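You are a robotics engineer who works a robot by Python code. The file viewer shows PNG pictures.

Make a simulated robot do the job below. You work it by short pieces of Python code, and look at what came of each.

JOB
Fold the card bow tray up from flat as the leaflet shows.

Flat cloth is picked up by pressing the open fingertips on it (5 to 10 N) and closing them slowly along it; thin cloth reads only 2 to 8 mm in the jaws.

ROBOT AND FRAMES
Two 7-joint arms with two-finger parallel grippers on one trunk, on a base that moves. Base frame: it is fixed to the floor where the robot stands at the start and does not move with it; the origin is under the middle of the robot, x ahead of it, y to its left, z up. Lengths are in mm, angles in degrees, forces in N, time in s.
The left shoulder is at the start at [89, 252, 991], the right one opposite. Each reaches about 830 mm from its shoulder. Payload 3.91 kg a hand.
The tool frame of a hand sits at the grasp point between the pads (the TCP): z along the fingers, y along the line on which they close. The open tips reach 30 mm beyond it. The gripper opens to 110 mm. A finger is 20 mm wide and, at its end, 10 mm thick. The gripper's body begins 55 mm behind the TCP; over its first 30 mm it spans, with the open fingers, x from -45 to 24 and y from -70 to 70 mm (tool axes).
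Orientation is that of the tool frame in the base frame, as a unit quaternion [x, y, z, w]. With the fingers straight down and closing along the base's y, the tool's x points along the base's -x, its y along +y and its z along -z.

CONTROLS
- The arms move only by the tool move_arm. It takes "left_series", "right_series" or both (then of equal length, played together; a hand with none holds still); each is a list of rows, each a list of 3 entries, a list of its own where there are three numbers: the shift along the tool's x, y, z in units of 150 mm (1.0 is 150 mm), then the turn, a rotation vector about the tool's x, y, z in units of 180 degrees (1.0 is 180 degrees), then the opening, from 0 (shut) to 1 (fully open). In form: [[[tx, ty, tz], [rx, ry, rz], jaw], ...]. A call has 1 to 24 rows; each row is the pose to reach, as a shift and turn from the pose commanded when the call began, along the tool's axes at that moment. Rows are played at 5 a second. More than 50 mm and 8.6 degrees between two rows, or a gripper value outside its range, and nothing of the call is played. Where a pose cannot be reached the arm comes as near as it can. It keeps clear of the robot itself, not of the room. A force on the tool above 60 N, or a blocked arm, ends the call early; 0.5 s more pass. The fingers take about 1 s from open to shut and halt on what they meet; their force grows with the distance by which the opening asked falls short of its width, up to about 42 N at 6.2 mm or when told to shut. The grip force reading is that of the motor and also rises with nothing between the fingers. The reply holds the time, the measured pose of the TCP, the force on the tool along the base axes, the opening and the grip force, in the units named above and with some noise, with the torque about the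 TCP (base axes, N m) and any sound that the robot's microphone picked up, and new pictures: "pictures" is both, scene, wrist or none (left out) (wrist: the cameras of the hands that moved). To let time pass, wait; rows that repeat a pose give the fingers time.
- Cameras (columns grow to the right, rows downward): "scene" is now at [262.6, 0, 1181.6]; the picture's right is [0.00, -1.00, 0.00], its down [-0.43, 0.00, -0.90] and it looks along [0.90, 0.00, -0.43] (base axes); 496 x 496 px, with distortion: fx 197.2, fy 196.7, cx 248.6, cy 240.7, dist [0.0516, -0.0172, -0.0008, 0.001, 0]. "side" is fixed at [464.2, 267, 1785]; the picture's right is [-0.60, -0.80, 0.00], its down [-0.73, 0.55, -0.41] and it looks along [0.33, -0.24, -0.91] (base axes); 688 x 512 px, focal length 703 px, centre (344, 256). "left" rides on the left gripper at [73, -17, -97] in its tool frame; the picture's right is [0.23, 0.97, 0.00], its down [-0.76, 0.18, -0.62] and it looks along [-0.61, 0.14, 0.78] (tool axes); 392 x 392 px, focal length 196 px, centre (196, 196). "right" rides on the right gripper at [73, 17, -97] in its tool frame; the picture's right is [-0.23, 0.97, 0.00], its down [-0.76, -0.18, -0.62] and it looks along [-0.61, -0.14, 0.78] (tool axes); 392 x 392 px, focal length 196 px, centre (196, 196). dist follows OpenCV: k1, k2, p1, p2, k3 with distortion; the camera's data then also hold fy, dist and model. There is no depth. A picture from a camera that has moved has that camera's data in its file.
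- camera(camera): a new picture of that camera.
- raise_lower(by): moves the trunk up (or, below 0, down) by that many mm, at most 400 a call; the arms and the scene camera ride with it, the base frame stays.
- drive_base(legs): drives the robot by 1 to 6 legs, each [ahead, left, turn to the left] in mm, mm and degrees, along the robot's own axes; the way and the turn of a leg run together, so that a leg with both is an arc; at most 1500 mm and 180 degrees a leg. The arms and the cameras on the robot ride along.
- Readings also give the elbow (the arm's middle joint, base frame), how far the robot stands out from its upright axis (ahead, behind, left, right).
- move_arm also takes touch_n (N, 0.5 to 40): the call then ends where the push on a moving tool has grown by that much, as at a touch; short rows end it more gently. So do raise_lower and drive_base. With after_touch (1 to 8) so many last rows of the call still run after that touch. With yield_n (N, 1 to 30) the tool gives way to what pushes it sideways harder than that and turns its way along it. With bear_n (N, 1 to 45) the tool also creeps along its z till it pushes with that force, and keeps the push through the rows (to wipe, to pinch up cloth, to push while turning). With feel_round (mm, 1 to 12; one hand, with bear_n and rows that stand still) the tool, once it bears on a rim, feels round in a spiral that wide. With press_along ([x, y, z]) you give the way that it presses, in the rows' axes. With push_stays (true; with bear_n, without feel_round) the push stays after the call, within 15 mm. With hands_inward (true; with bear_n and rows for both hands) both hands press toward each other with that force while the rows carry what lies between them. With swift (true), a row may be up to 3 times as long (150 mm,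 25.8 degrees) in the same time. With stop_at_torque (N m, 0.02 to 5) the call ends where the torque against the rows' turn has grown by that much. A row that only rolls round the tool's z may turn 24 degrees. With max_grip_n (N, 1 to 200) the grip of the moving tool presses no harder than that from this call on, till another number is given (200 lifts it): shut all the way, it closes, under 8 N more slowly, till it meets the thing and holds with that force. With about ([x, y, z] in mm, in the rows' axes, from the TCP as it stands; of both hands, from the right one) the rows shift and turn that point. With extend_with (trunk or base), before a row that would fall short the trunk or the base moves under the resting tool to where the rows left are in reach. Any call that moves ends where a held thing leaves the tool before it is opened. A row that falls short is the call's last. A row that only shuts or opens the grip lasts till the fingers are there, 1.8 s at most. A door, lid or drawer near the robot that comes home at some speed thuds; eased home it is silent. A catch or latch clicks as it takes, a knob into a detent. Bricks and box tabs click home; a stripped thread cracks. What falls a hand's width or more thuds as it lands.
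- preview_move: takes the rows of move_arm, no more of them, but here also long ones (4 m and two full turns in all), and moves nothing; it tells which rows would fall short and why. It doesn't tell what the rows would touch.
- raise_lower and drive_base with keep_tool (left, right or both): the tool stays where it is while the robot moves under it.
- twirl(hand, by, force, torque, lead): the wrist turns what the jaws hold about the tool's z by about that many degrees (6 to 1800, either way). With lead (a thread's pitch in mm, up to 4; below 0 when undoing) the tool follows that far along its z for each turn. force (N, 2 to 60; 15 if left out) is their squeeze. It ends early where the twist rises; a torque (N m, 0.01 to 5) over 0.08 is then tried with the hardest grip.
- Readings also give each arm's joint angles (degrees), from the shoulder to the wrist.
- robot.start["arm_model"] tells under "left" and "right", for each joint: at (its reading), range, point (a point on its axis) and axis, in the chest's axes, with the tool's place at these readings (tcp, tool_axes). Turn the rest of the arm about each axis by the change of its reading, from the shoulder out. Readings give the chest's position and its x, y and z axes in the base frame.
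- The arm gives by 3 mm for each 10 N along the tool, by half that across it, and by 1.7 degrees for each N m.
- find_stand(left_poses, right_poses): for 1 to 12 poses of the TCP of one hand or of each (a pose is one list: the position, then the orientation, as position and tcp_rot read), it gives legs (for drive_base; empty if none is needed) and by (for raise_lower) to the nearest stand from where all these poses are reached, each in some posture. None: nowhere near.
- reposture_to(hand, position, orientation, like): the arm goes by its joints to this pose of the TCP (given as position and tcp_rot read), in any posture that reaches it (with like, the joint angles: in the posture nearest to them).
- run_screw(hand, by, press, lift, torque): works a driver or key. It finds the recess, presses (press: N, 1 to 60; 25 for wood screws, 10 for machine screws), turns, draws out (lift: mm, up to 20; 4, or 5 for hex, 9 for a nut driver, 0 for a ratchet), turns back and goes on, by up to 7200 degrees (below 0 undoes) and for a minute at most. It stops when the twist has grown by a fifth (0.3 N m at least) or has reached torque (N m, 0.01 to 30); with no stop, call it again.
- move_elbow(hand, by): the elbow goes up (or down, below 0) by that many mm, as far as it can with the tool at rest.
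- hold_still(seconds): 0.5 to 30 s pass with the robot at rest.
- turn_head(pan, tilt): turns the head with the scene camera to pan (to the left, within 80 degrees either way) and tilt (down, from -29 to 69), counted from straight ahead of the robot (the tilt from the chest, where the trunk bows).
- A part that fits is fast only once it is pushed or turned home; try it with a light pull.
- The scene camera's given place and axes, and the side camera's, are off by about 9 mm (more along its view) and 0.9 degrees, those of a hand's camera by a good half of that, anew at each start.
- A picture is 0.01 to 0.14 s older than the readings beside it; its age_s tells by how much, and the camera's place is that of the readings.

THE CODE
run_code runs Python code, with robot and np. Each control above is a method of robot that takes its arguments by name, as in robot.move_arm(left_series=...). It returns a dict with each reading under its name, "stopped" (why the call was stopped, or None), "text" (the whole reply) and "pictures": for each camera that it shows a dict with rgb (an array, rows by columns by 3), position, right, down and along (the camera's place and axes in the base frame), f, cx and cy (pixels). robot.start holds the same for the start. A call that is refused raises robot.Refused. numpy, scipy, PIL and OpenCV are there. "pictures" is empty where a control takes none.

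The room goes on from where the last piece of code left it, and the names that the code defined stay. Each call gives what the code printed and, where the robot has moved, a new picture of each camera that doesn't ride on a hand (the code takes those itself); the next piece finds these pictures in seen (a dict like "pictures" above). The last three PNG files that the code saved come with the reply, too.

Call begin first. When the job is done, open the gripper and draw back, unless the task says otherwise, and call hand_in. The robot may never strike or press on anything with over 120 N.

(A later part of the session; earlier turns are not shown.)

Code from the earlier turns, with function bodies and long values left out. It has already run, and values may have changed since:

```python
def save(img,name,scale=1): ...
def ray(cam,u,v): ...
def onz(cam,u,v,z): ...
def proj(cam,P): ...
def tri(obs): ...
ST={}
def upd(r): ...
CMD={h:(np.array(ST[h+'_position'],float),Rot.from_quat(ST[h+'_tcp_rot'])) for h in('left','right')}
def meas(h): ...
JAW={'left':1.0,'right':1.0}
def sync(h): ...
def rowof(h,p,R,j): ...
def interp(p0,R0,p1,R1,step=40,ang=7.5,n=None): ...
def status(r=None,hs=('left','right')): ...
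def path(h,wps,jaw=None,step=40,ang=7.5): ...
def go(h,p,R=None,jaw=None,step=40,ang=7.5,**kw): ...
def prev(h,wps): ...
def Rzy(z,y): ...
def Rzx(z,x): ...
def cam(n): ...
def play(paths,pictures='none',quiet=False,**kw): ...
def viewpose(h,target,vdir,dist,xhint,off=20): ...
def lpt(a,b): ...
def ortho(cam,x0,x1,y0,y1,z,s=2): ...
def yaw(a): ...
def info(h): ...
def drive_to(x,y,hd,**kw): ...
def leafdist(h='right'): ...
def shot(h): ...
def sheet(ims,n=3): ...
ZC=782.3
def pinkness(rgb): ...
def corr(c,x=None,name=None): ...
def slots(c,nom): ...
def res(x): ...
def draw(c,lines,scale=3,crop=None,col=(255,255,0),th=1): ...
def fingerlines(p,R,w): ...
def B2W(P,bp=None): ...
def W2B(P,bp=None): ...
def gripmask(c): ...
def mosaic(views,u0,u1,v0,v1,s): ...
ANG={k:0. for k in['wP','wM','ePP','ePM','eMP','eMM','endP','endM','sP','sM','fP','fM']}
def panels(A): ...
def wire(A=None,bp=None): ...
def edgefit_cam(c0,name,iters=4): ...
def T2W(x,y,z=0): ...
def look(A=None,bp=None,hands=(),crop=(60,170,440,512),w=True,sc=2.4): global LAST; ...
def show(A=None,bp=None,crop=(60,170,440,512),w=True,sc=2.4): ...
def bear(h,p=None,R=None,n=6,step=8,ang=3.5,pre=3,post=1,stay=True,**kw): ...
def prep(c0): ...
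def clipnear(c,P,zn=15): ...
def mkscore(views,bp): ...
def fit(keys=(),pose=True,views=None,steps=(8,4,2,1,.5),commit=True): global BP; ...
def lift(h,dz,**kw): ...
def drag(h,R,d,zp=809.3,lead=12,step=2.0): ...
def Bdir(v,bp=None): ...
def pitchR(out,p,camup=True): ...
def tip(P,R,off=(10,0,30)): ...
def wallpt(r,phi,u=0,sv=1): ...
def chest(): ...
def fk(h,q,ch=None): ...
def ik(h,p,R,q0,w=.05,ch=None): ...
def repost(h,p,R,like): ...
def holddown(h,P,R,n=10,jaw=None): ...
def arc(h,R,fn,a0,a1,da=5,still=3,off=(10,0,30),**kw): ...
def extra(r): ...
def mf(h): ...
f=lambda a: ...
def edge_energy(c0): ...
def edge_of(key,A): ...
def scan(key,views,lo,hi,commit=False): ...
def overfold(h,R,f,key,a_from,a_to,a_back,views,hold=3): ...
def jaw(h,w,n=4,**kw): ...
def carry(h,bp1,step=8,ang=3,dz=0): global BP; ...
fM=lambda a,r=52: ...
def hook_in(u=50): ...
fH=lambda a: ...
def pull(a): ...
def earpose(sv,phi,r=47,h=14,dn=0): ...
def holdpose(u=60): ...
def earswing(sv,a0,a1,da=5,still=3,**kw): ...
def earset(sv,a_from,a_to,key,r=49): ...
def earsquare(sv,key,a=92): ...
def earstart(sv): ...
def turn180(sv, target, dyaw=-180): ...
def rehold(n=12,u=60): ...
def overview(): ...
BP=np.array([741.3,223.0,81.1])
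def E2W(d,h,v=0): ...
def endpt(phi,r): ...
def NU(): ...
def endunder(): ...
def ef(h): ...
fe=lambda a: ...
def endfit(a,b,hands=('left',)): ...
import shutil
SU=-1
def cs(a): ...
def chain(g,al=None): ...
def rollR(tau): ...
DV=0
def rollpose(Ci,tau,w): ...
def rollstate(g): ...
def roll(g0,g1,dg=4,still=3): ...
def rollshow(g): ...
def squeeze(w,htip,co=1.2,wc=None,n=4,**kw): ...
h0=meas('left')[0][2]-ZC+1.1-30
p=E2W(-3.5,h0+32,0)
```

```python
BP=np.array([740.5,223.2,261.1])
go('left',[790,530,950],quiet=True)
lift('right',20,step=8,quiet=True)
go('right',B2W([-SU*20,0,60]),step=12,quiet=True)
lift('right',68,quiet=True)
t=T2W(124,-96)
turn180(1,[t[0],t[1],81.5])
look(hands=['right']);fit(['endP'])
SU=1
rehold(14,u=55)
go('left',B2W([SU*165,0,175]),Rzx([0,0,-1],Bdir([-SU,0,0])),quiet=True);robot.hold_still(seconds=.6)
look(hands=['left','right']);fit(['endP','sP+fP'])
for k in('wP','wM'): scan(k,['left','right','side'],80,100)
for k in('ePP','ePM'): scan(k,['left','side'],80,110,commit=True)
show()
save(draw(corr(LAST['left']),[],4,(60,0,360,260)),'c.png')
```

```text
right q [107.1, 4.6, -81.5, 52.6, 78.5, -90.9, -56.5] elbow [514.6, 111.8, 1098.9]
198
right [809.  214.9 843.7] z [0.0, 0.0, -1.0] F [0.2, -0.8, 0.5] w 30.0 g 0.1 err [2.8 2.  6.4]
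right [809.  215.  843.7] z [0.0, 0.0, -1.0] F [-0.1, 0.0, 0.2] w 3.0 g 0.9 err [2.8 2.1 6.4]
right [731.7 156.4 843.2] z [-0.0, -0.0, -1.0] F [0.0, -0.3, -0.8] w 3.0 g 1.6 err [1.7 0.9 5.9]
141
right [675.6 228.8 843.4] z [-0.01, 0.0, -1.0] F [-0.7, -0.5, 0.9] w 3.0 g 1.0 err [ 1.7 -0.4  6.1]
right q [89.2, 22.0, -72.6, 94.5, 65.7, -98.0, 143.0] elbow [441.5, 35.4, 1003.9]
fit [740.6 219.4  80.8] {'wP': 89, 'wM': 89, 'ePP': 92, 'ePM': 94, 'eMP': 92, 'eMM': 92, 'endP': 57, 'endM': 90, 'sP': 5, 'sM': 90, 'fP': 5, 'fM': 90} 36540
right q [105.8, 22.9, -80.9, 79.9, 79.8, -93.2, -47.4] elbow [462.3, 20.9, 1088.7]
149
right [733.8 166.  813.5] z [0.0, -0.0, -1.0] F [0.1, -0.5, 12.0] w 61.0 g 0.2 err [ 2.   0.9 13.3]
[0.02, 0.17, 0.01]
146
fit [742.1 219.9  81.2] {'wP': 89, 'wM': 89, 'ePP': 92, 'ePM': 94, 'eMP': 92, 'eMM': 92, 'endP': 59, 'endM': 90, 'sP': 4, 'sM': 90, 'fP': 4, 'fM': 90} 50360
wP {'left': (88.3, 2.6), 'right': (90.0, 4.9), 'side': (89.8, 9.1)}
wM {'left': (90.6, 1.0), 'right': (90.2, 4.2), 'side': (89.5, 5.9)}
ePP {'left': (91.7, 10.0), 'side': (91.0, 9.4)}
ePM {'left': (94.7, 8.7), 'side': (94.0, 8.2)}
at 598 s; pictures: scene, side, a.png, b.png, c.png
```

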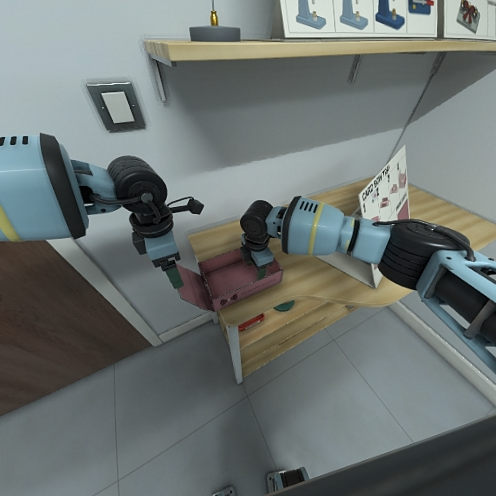

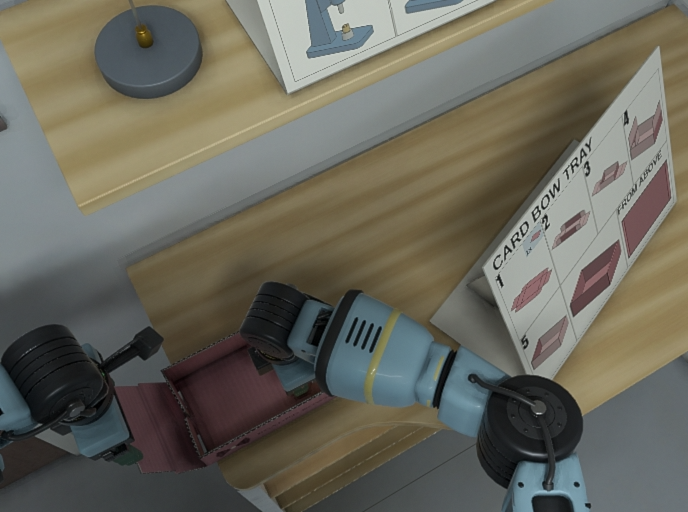

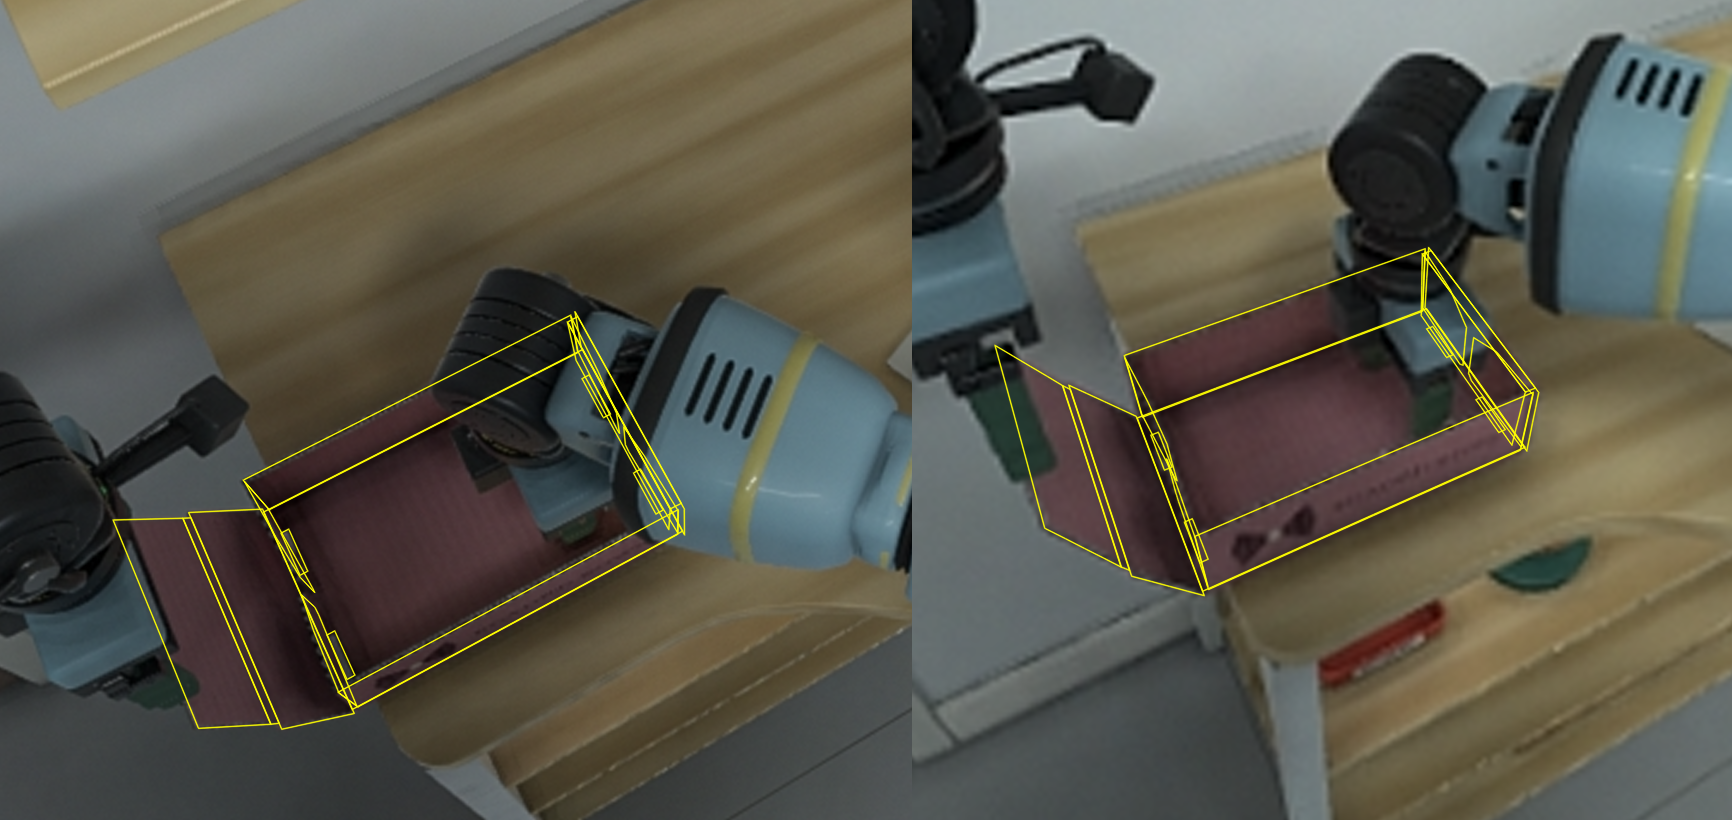

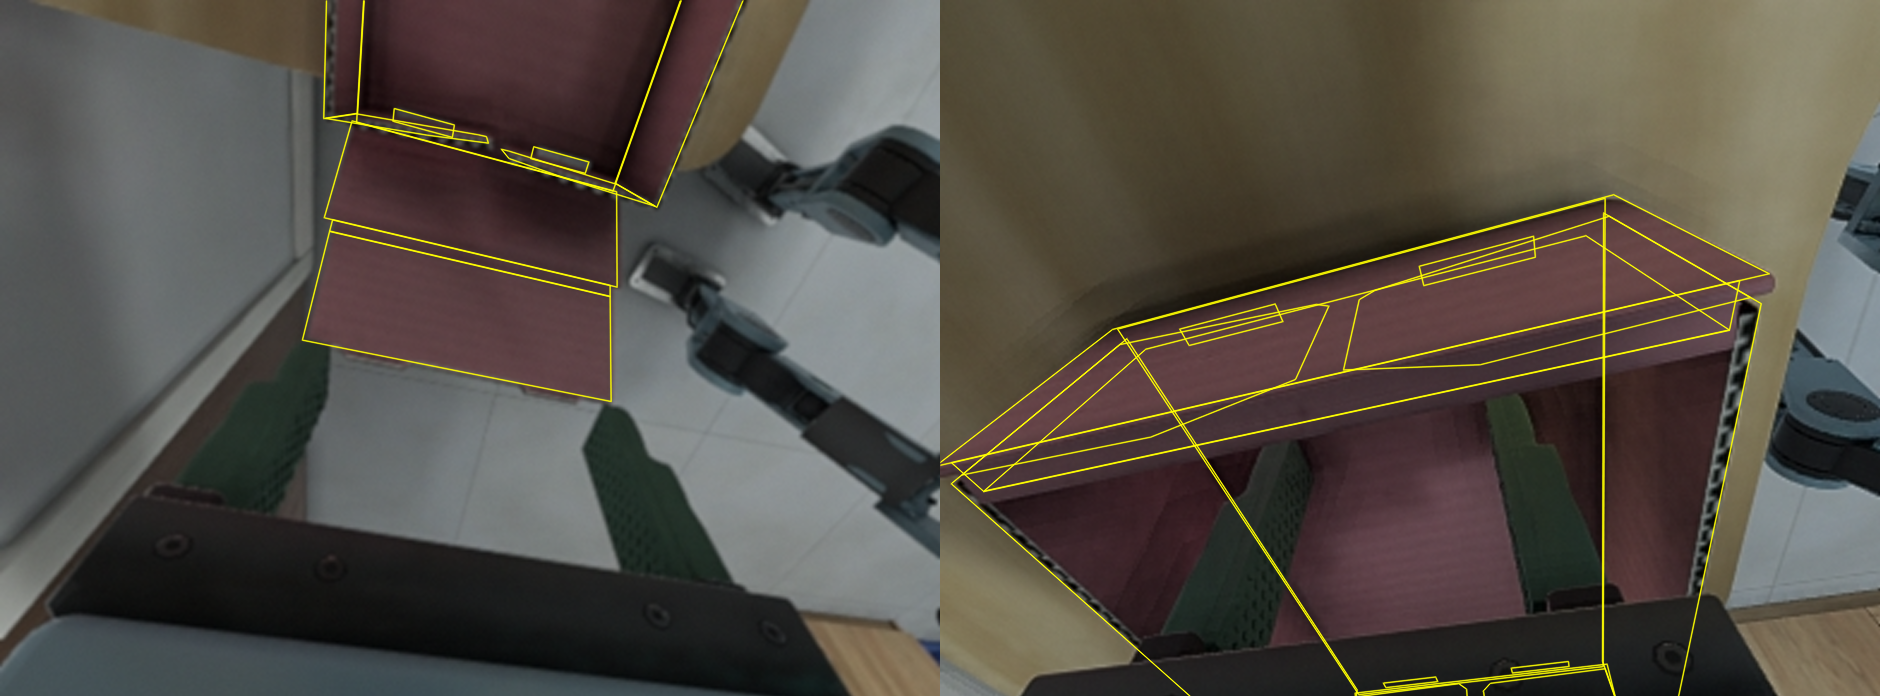

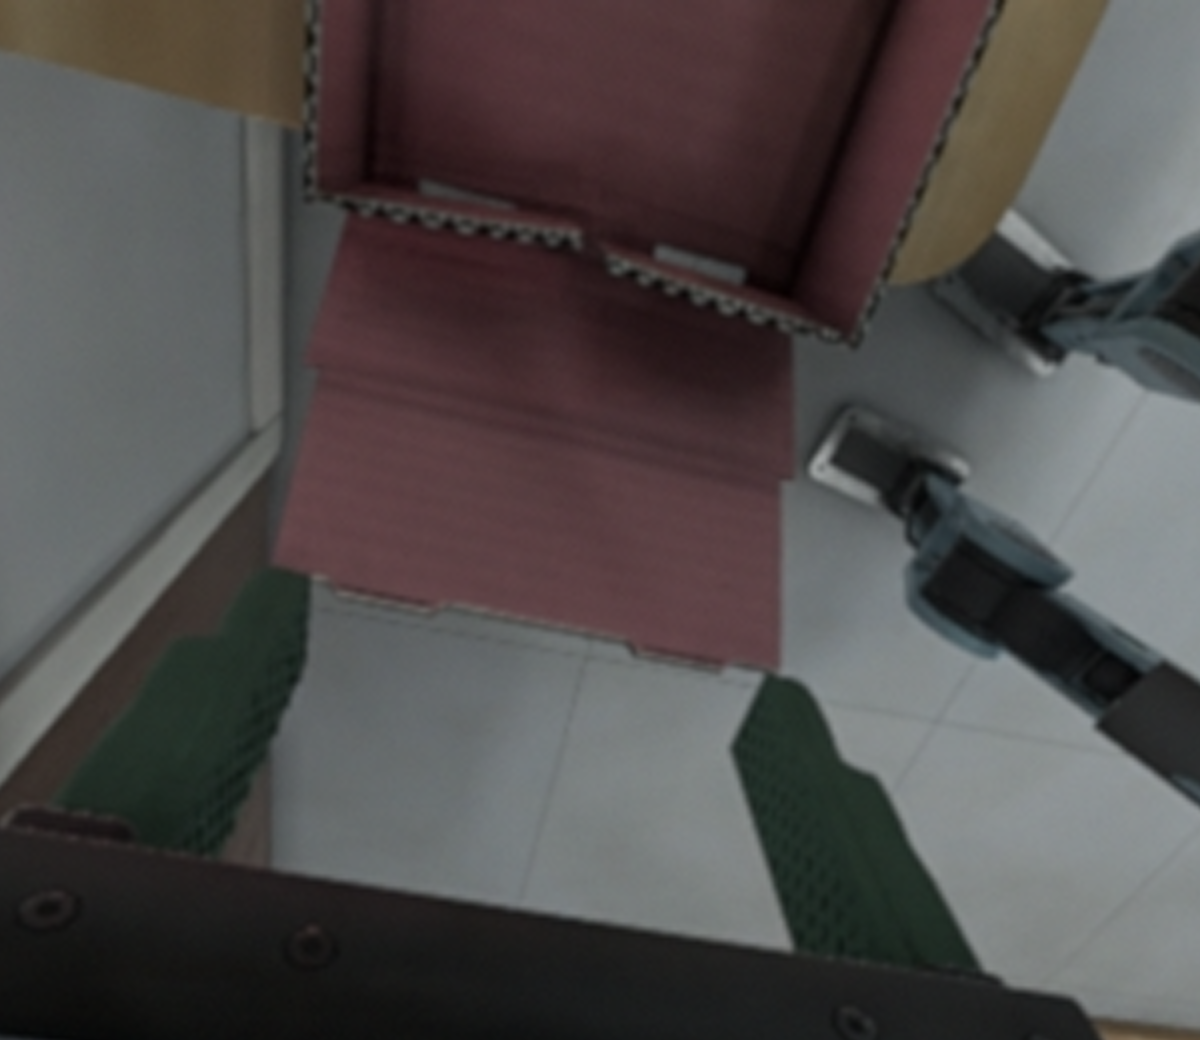

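```python
BP=np.array([741.8,220.3,81.2]);ANG.update(wP=89.6,wM=89.8)
P0=rollpose(*rollstate(48))
go('left',B2W([SU*255,0,175]),quiet=True)
go('left',P0[0]+Bdir([SU*30,0,25]),P0[1],jaw=P0[2]);info('left')
go('left',P0[0],P0[1],step=15,quiet=True)
ok=True
for a,b,dg in((48,120,5),(120,150,4),(150,168,4),(168,180,3),(180,192,3),(192,206,3),(206,220,3),(220,235,3),(235,249,3)):
    r=roll(a,b,dg=dg)
    if r['stopped'] or r['short'] or np.linalg.norm(ef('left'))>7: ok=False;break
rollshow(b)
```

```text
left [782.9 491.3 887.5] z [-0.11, -0.66, -0.74] F [0.9, -0.6, -0.5] w 61.0 g 0.1 err [-0.3  3.3 -1.2]
left q [119.0, 59.3, -114.0, 107.9, -62.4, 34.8, 41.2] elbow [685.6, 878.1, 1139.2]
120 F [ 1.7 -0.1 -0.5] hold [-0.6 -0.5 11.2] w 61.0 61.0 g 0.0 err [ 3.2  1.6 -1.4] None
150 F [-0.4  0.1  1.9] hold [ 0.  -1.1 10.9] w 61.4 61.0 g 0.8 err [ 0.5  0.6 -2.2] None
168 F [1.4 1.2 1.5] hold [-0.1 -1.  10.7] w 61.2 61.0 g 0.0 err [1.4 1.3 0.4] None
180 F [ 0.6 -0.9  2. ] hold [-0.9 -0.7 11.1] w 54.2 54.6 g 0.0 err [ 1.3  1.7 -2.1] None
192 F [-0.3 -0.5  1.7] hold [-0.4 -0.5 10.6] w 51.3 51.4 g 0.4 err [ 2.2  3.  -0.9] None
206 F [0.7 0.3 2.2] hold [-0.3 -0.2 11.1] w 48.3 48.2 g 0.7 err [ 1.1 -0.2 -0.9] None
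220 F [1.4 0.8 3.7] hold [-0.5 -0.8 10.7] w 45.0 45.0 g 1.2 err [0.4 0.5 2.5] None
235 F [0.7 0.3 1.9] hold [-0.8 -0.4 10.9] w 35.0 35.4 g 1.0 err [-0.4  1.6 -0.4] None
249 F [-1.4  0.1  1.5] hold [-0.4 -0.3 10.8] w 29.8 29.0 g 0.5 err [-1.6  0.4  0. ] None
at 625 s; pictures: scene, side, a.png, b.png, c.png
```

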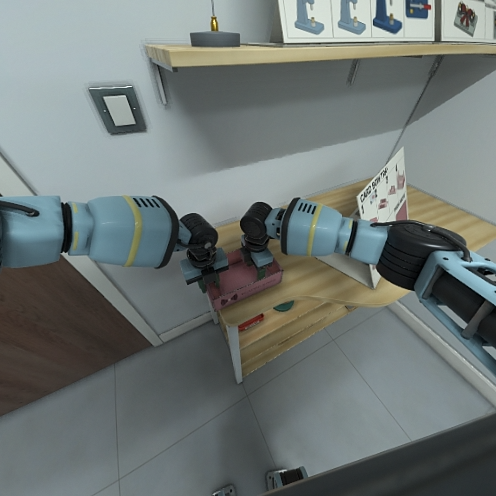

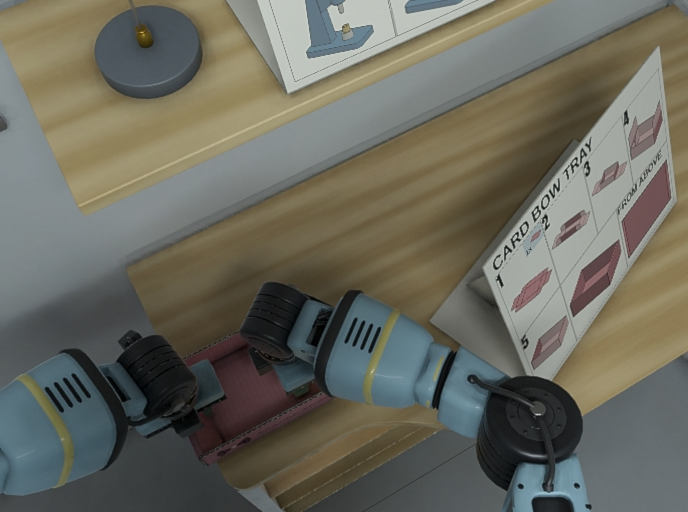

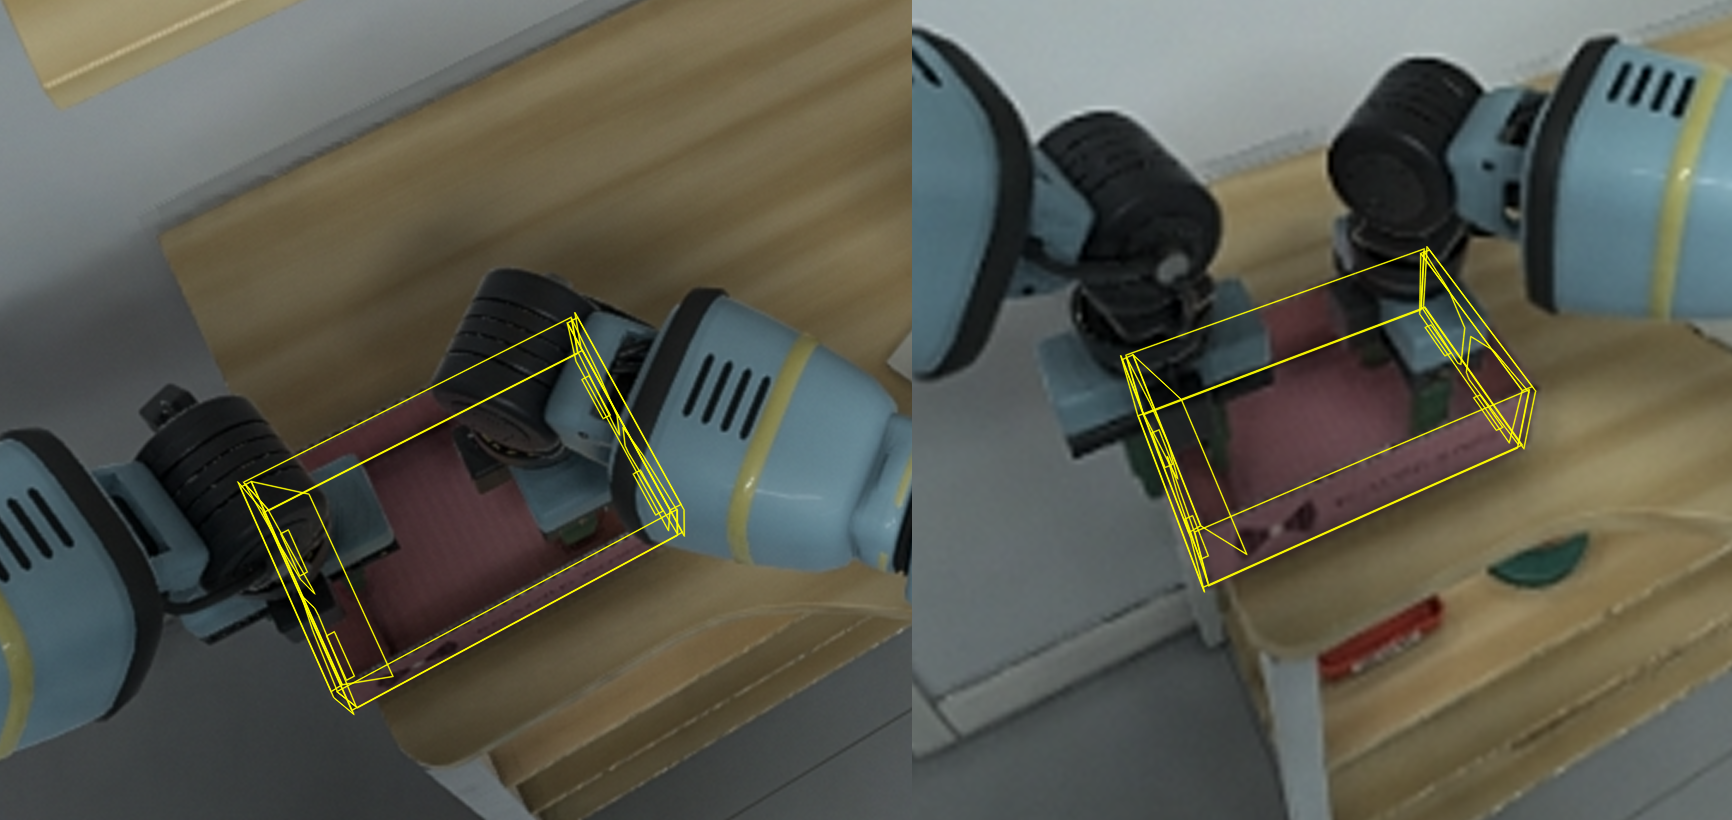

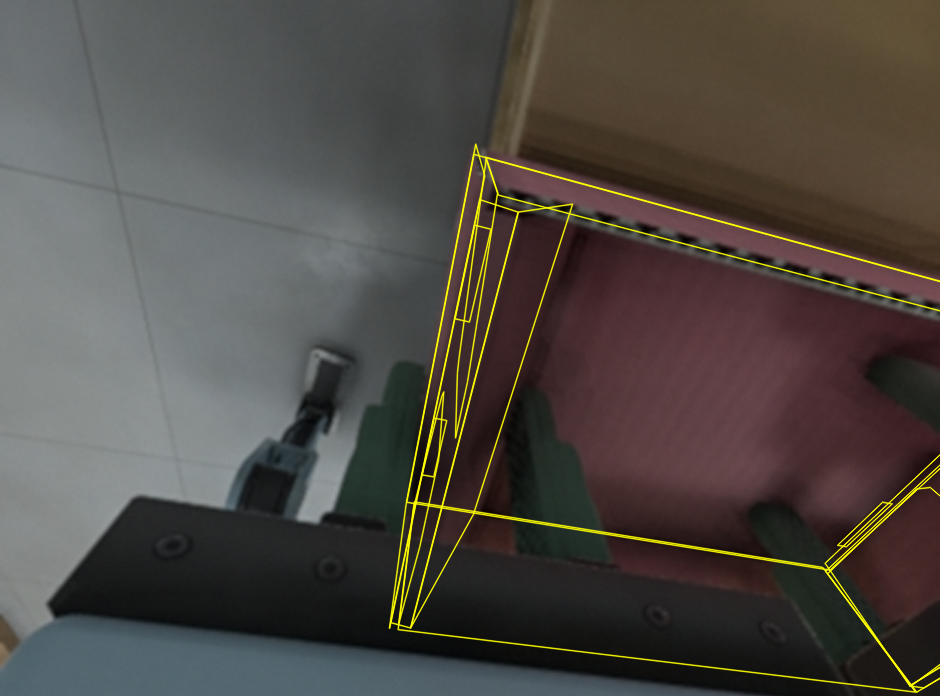

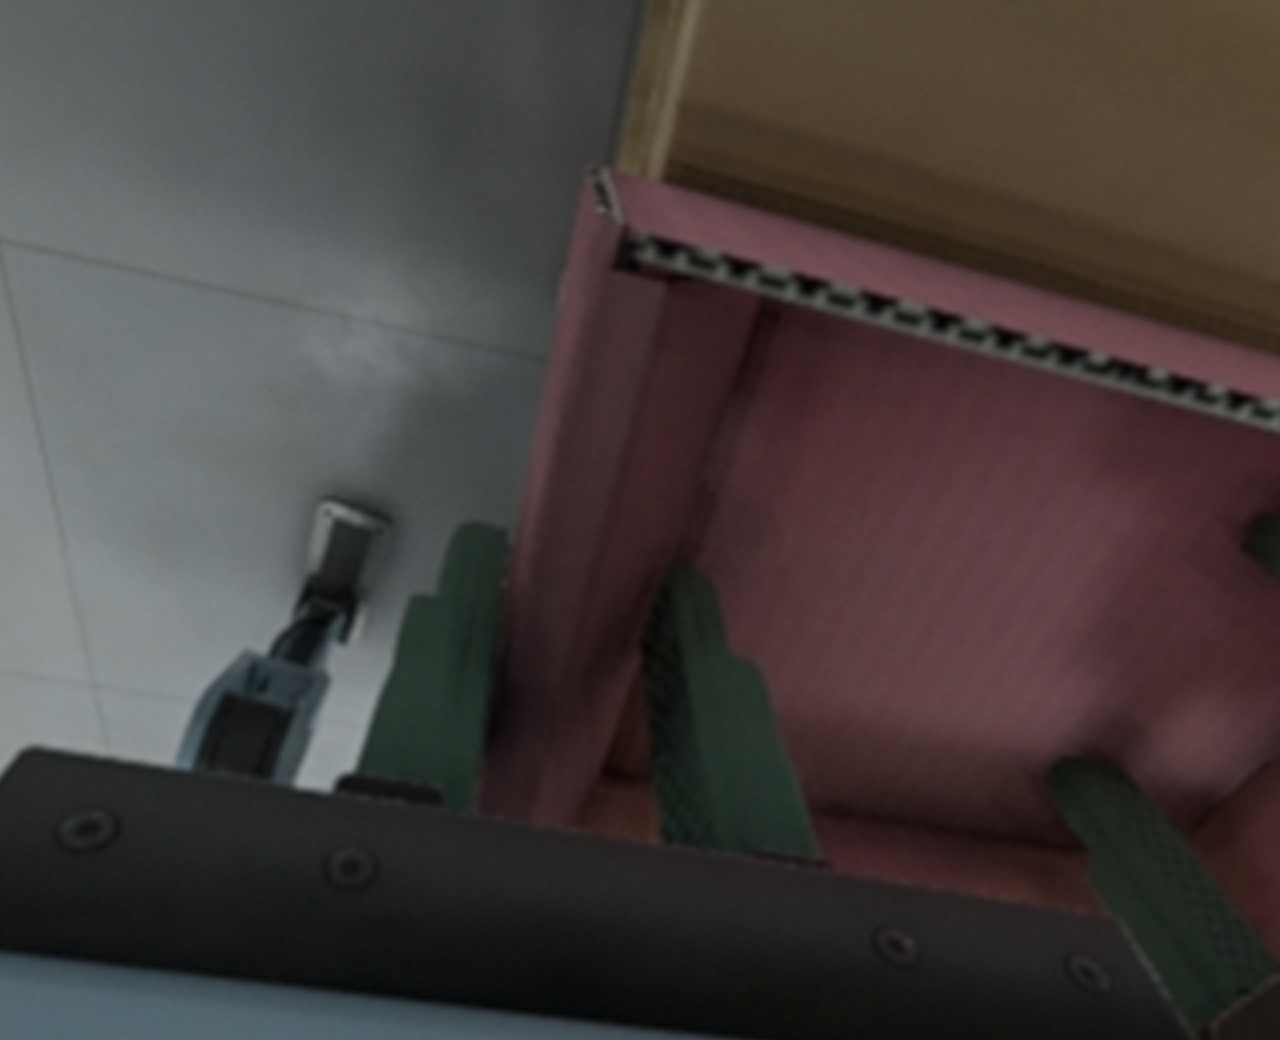

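```python
h0=meas('left')[0][2]-ZC+1.1-30;print(h0)
for w,dh,wc in((25.8,0,None),(22.6,0,None),(19.4,.3,None),(16.2,.6,None),(13.0,1,None),(9.8,2,11.5),(6.6,2,9.8)):
    r=squeeze(w,h0+dh,wc=wc)
    if r['stopped'] or extra(r) or ST['left_gripper_force']>35: break
rollshow(270)
```

```text
18.200000000000024
25.8 F [-2.9 -1.8  0.5] hold [-0.3  0.3 11.2] w 26.5 g 3.9 err [-1.1  0.9 -1. ] None
22.6 F [-2.4 -0.1  2.5] hold [-0.2 -0.4 11.3] w 23.9 g 5.5 err [-1.   1.1  0. ] None
19.4 F [-2.1  1.5  3.3] hold [-0.6 -0.8 10.9] w 21.4 g 14.2 err [-0.9  2.1  0.9] None
16.2 F [-1.8  1.   3.9] hold [-0.7 -0.7 10.8] w 17.9 g 13.1 err [-1.9  1.4  1.5] None
13.0 F [-1.6 -0.6  3.2] hold [ 0.2 -0.2 11. ] w 14.4 g 11.4 err [-2.1  3.   0.6] None
9.8 F [-1.2 -0.1  2.3] hold [-0.   0.2 10.8] w 10.8 g 10.6 err [-0.2  1.3  0.9] None
6.6 F [0.2 1.  1.8] hold [-0.2 -0.3 10.7] w 8.7 g 27.9 err [0.4 1.8 0.1] None
at 634 s; pictures: scene, side, a.png, b.png, c.png
```

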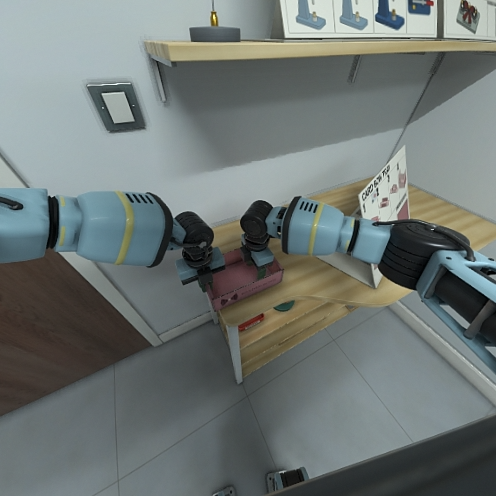

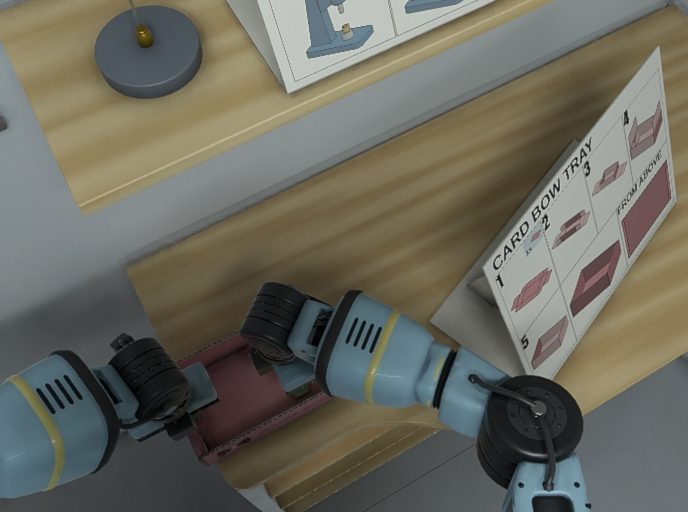

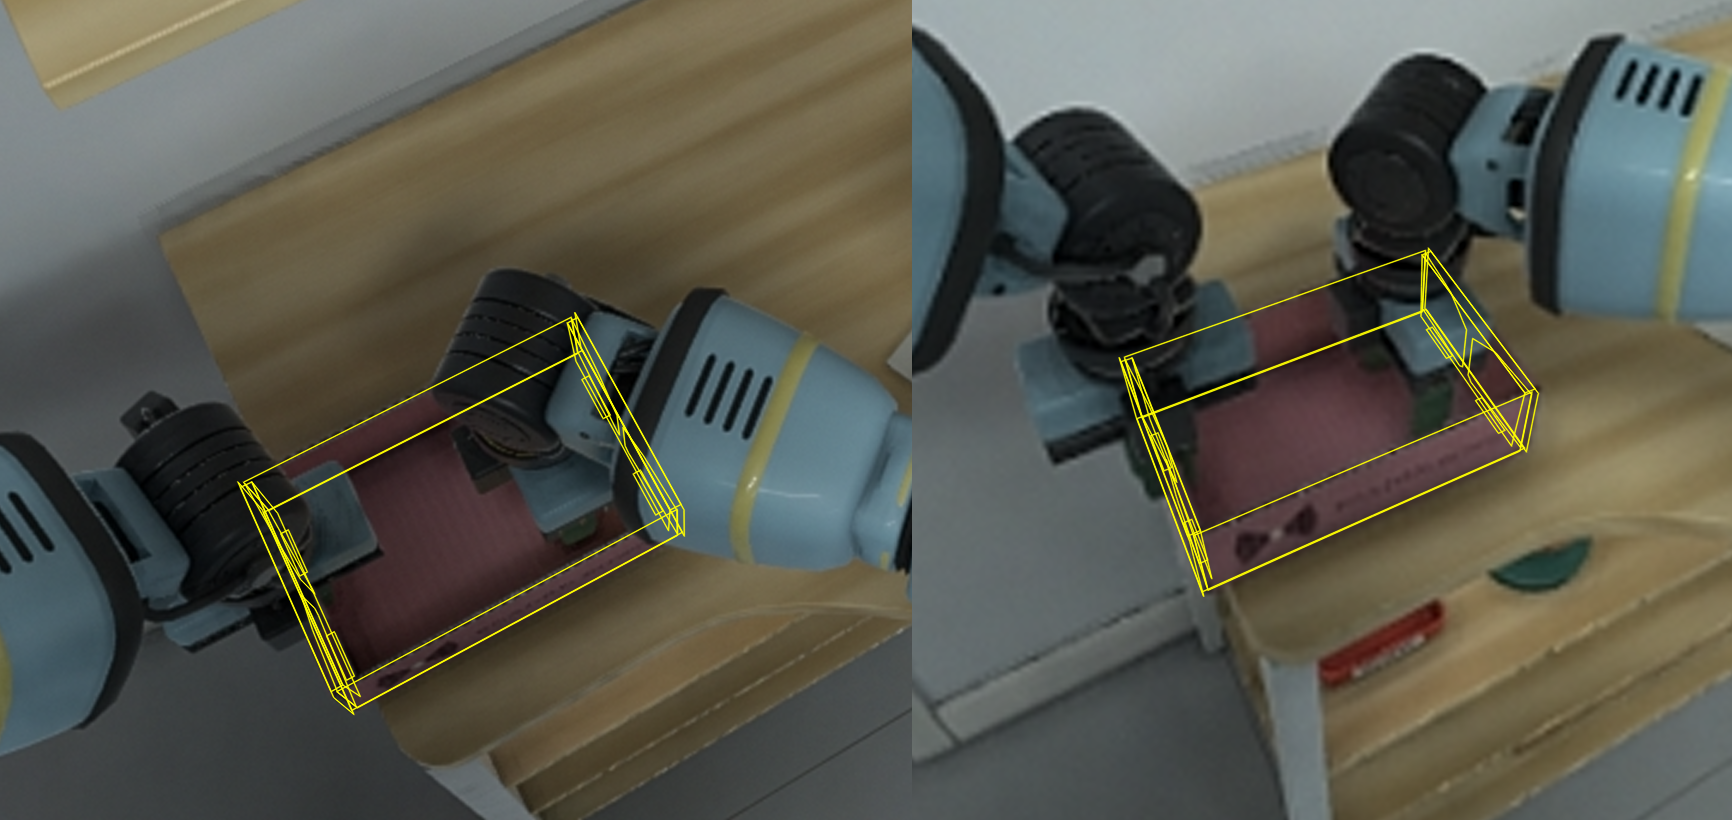

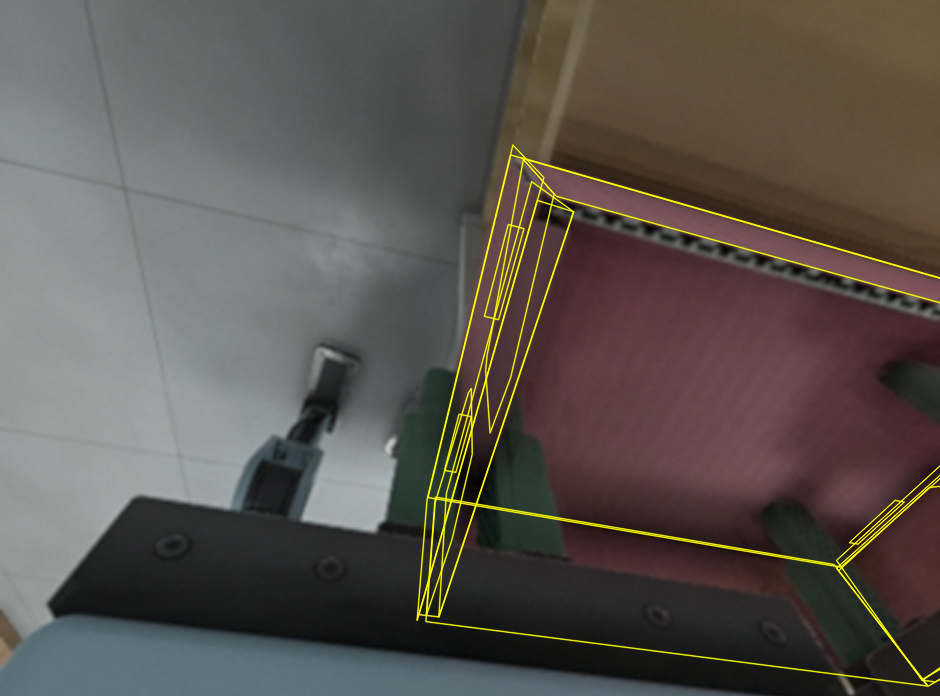

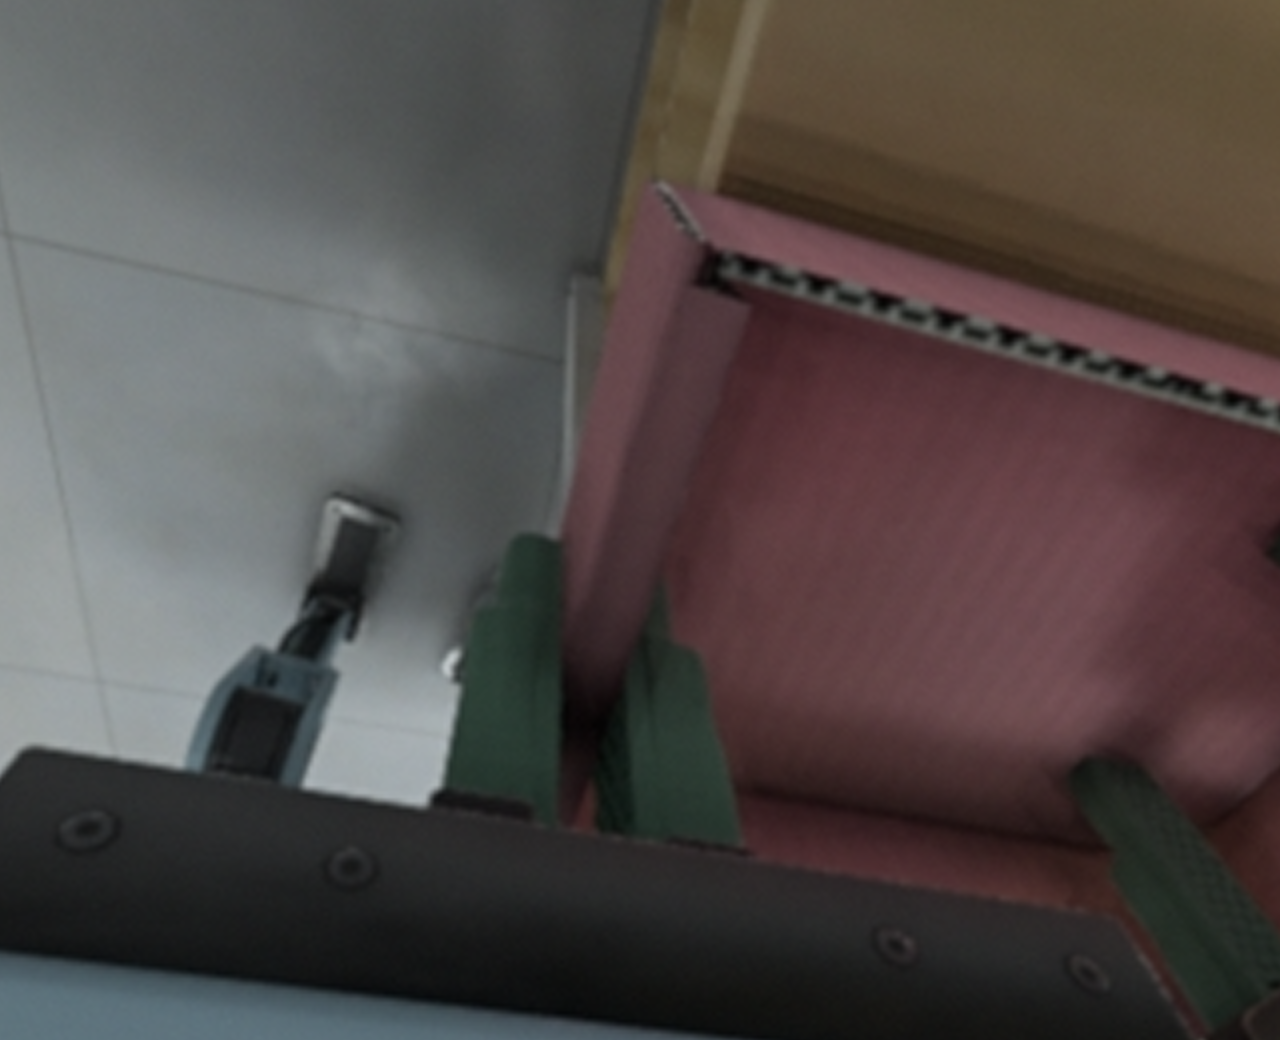

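```python
p=CMD['left'][0]
for w in(10,13.5,17,21,28): 
    r=play({'left':[(p,rollR(0),w/110)]*3})
rollshow(270);shutil.copy('c.png','d.png')
lift('left',75,step=12)
ANG.update(endP=90,sP=90,fP=90)
go('left',B2W([SU*130,0,112]),Rzx([0,0,-1],Bdir([-SU,0,0])),jaw=.8);robot.hold_still(seconds=2)
look(hands=['left','right']);show()
save(draw(corr(LAST['left']),[],4,(60,0,360,260)),'c.png')
```

```text
! heard: click, click
left [756.5 323.2 830.8] z [0.0, -0.0, -1.0] F [1.4, -0.5, 0.6] w 8.7 g 33.0 err [-1.4 -0.9 -0.6]
left [756.2 323.4 830.6] z [0.0, -0.0, -1.0] F [-0.6, 0.6, 0.1] w 13.8 g 0.0 err [-1.7 -0.7 -0.8]
left [756.6 323.1 831.1] z [0.0, -0.0, -1.0] F [0.3, 0.2, 0.3] w 16.9 g 0.0 err [-1.3 -1.  -0.3]
left [756.6 323.2 831. ] z [0.0, -0.0, -1.0] F [-0.2, 0.2, -0.5] w 21.0 g 0.1 err [-1.3 -0.9 -0.4]
left [756.4 323.1 830.9] z [0.0, -0.0, -1.0] F [0.8, 0.7, -0.8] w 27.6 g 0.1 err [-1.5 -1.  -0.5]
left [756.8 324.8 904.9] z [0.0, -0.0, -1.0] F [-0.1, -0.3, -0.1] w 27.6 g 0.0 err [-1.1  0.7 -1.5]
left [761.3 350.3 893.2] z [0.0, -0.0, -1.0] F [-0.4, 0.4, 0.1] w 87.9 g 0.1 err [-0.4  1.5 -1.1]
at 646 s; pictures: scene, side, a.png, b.png, c.png
```

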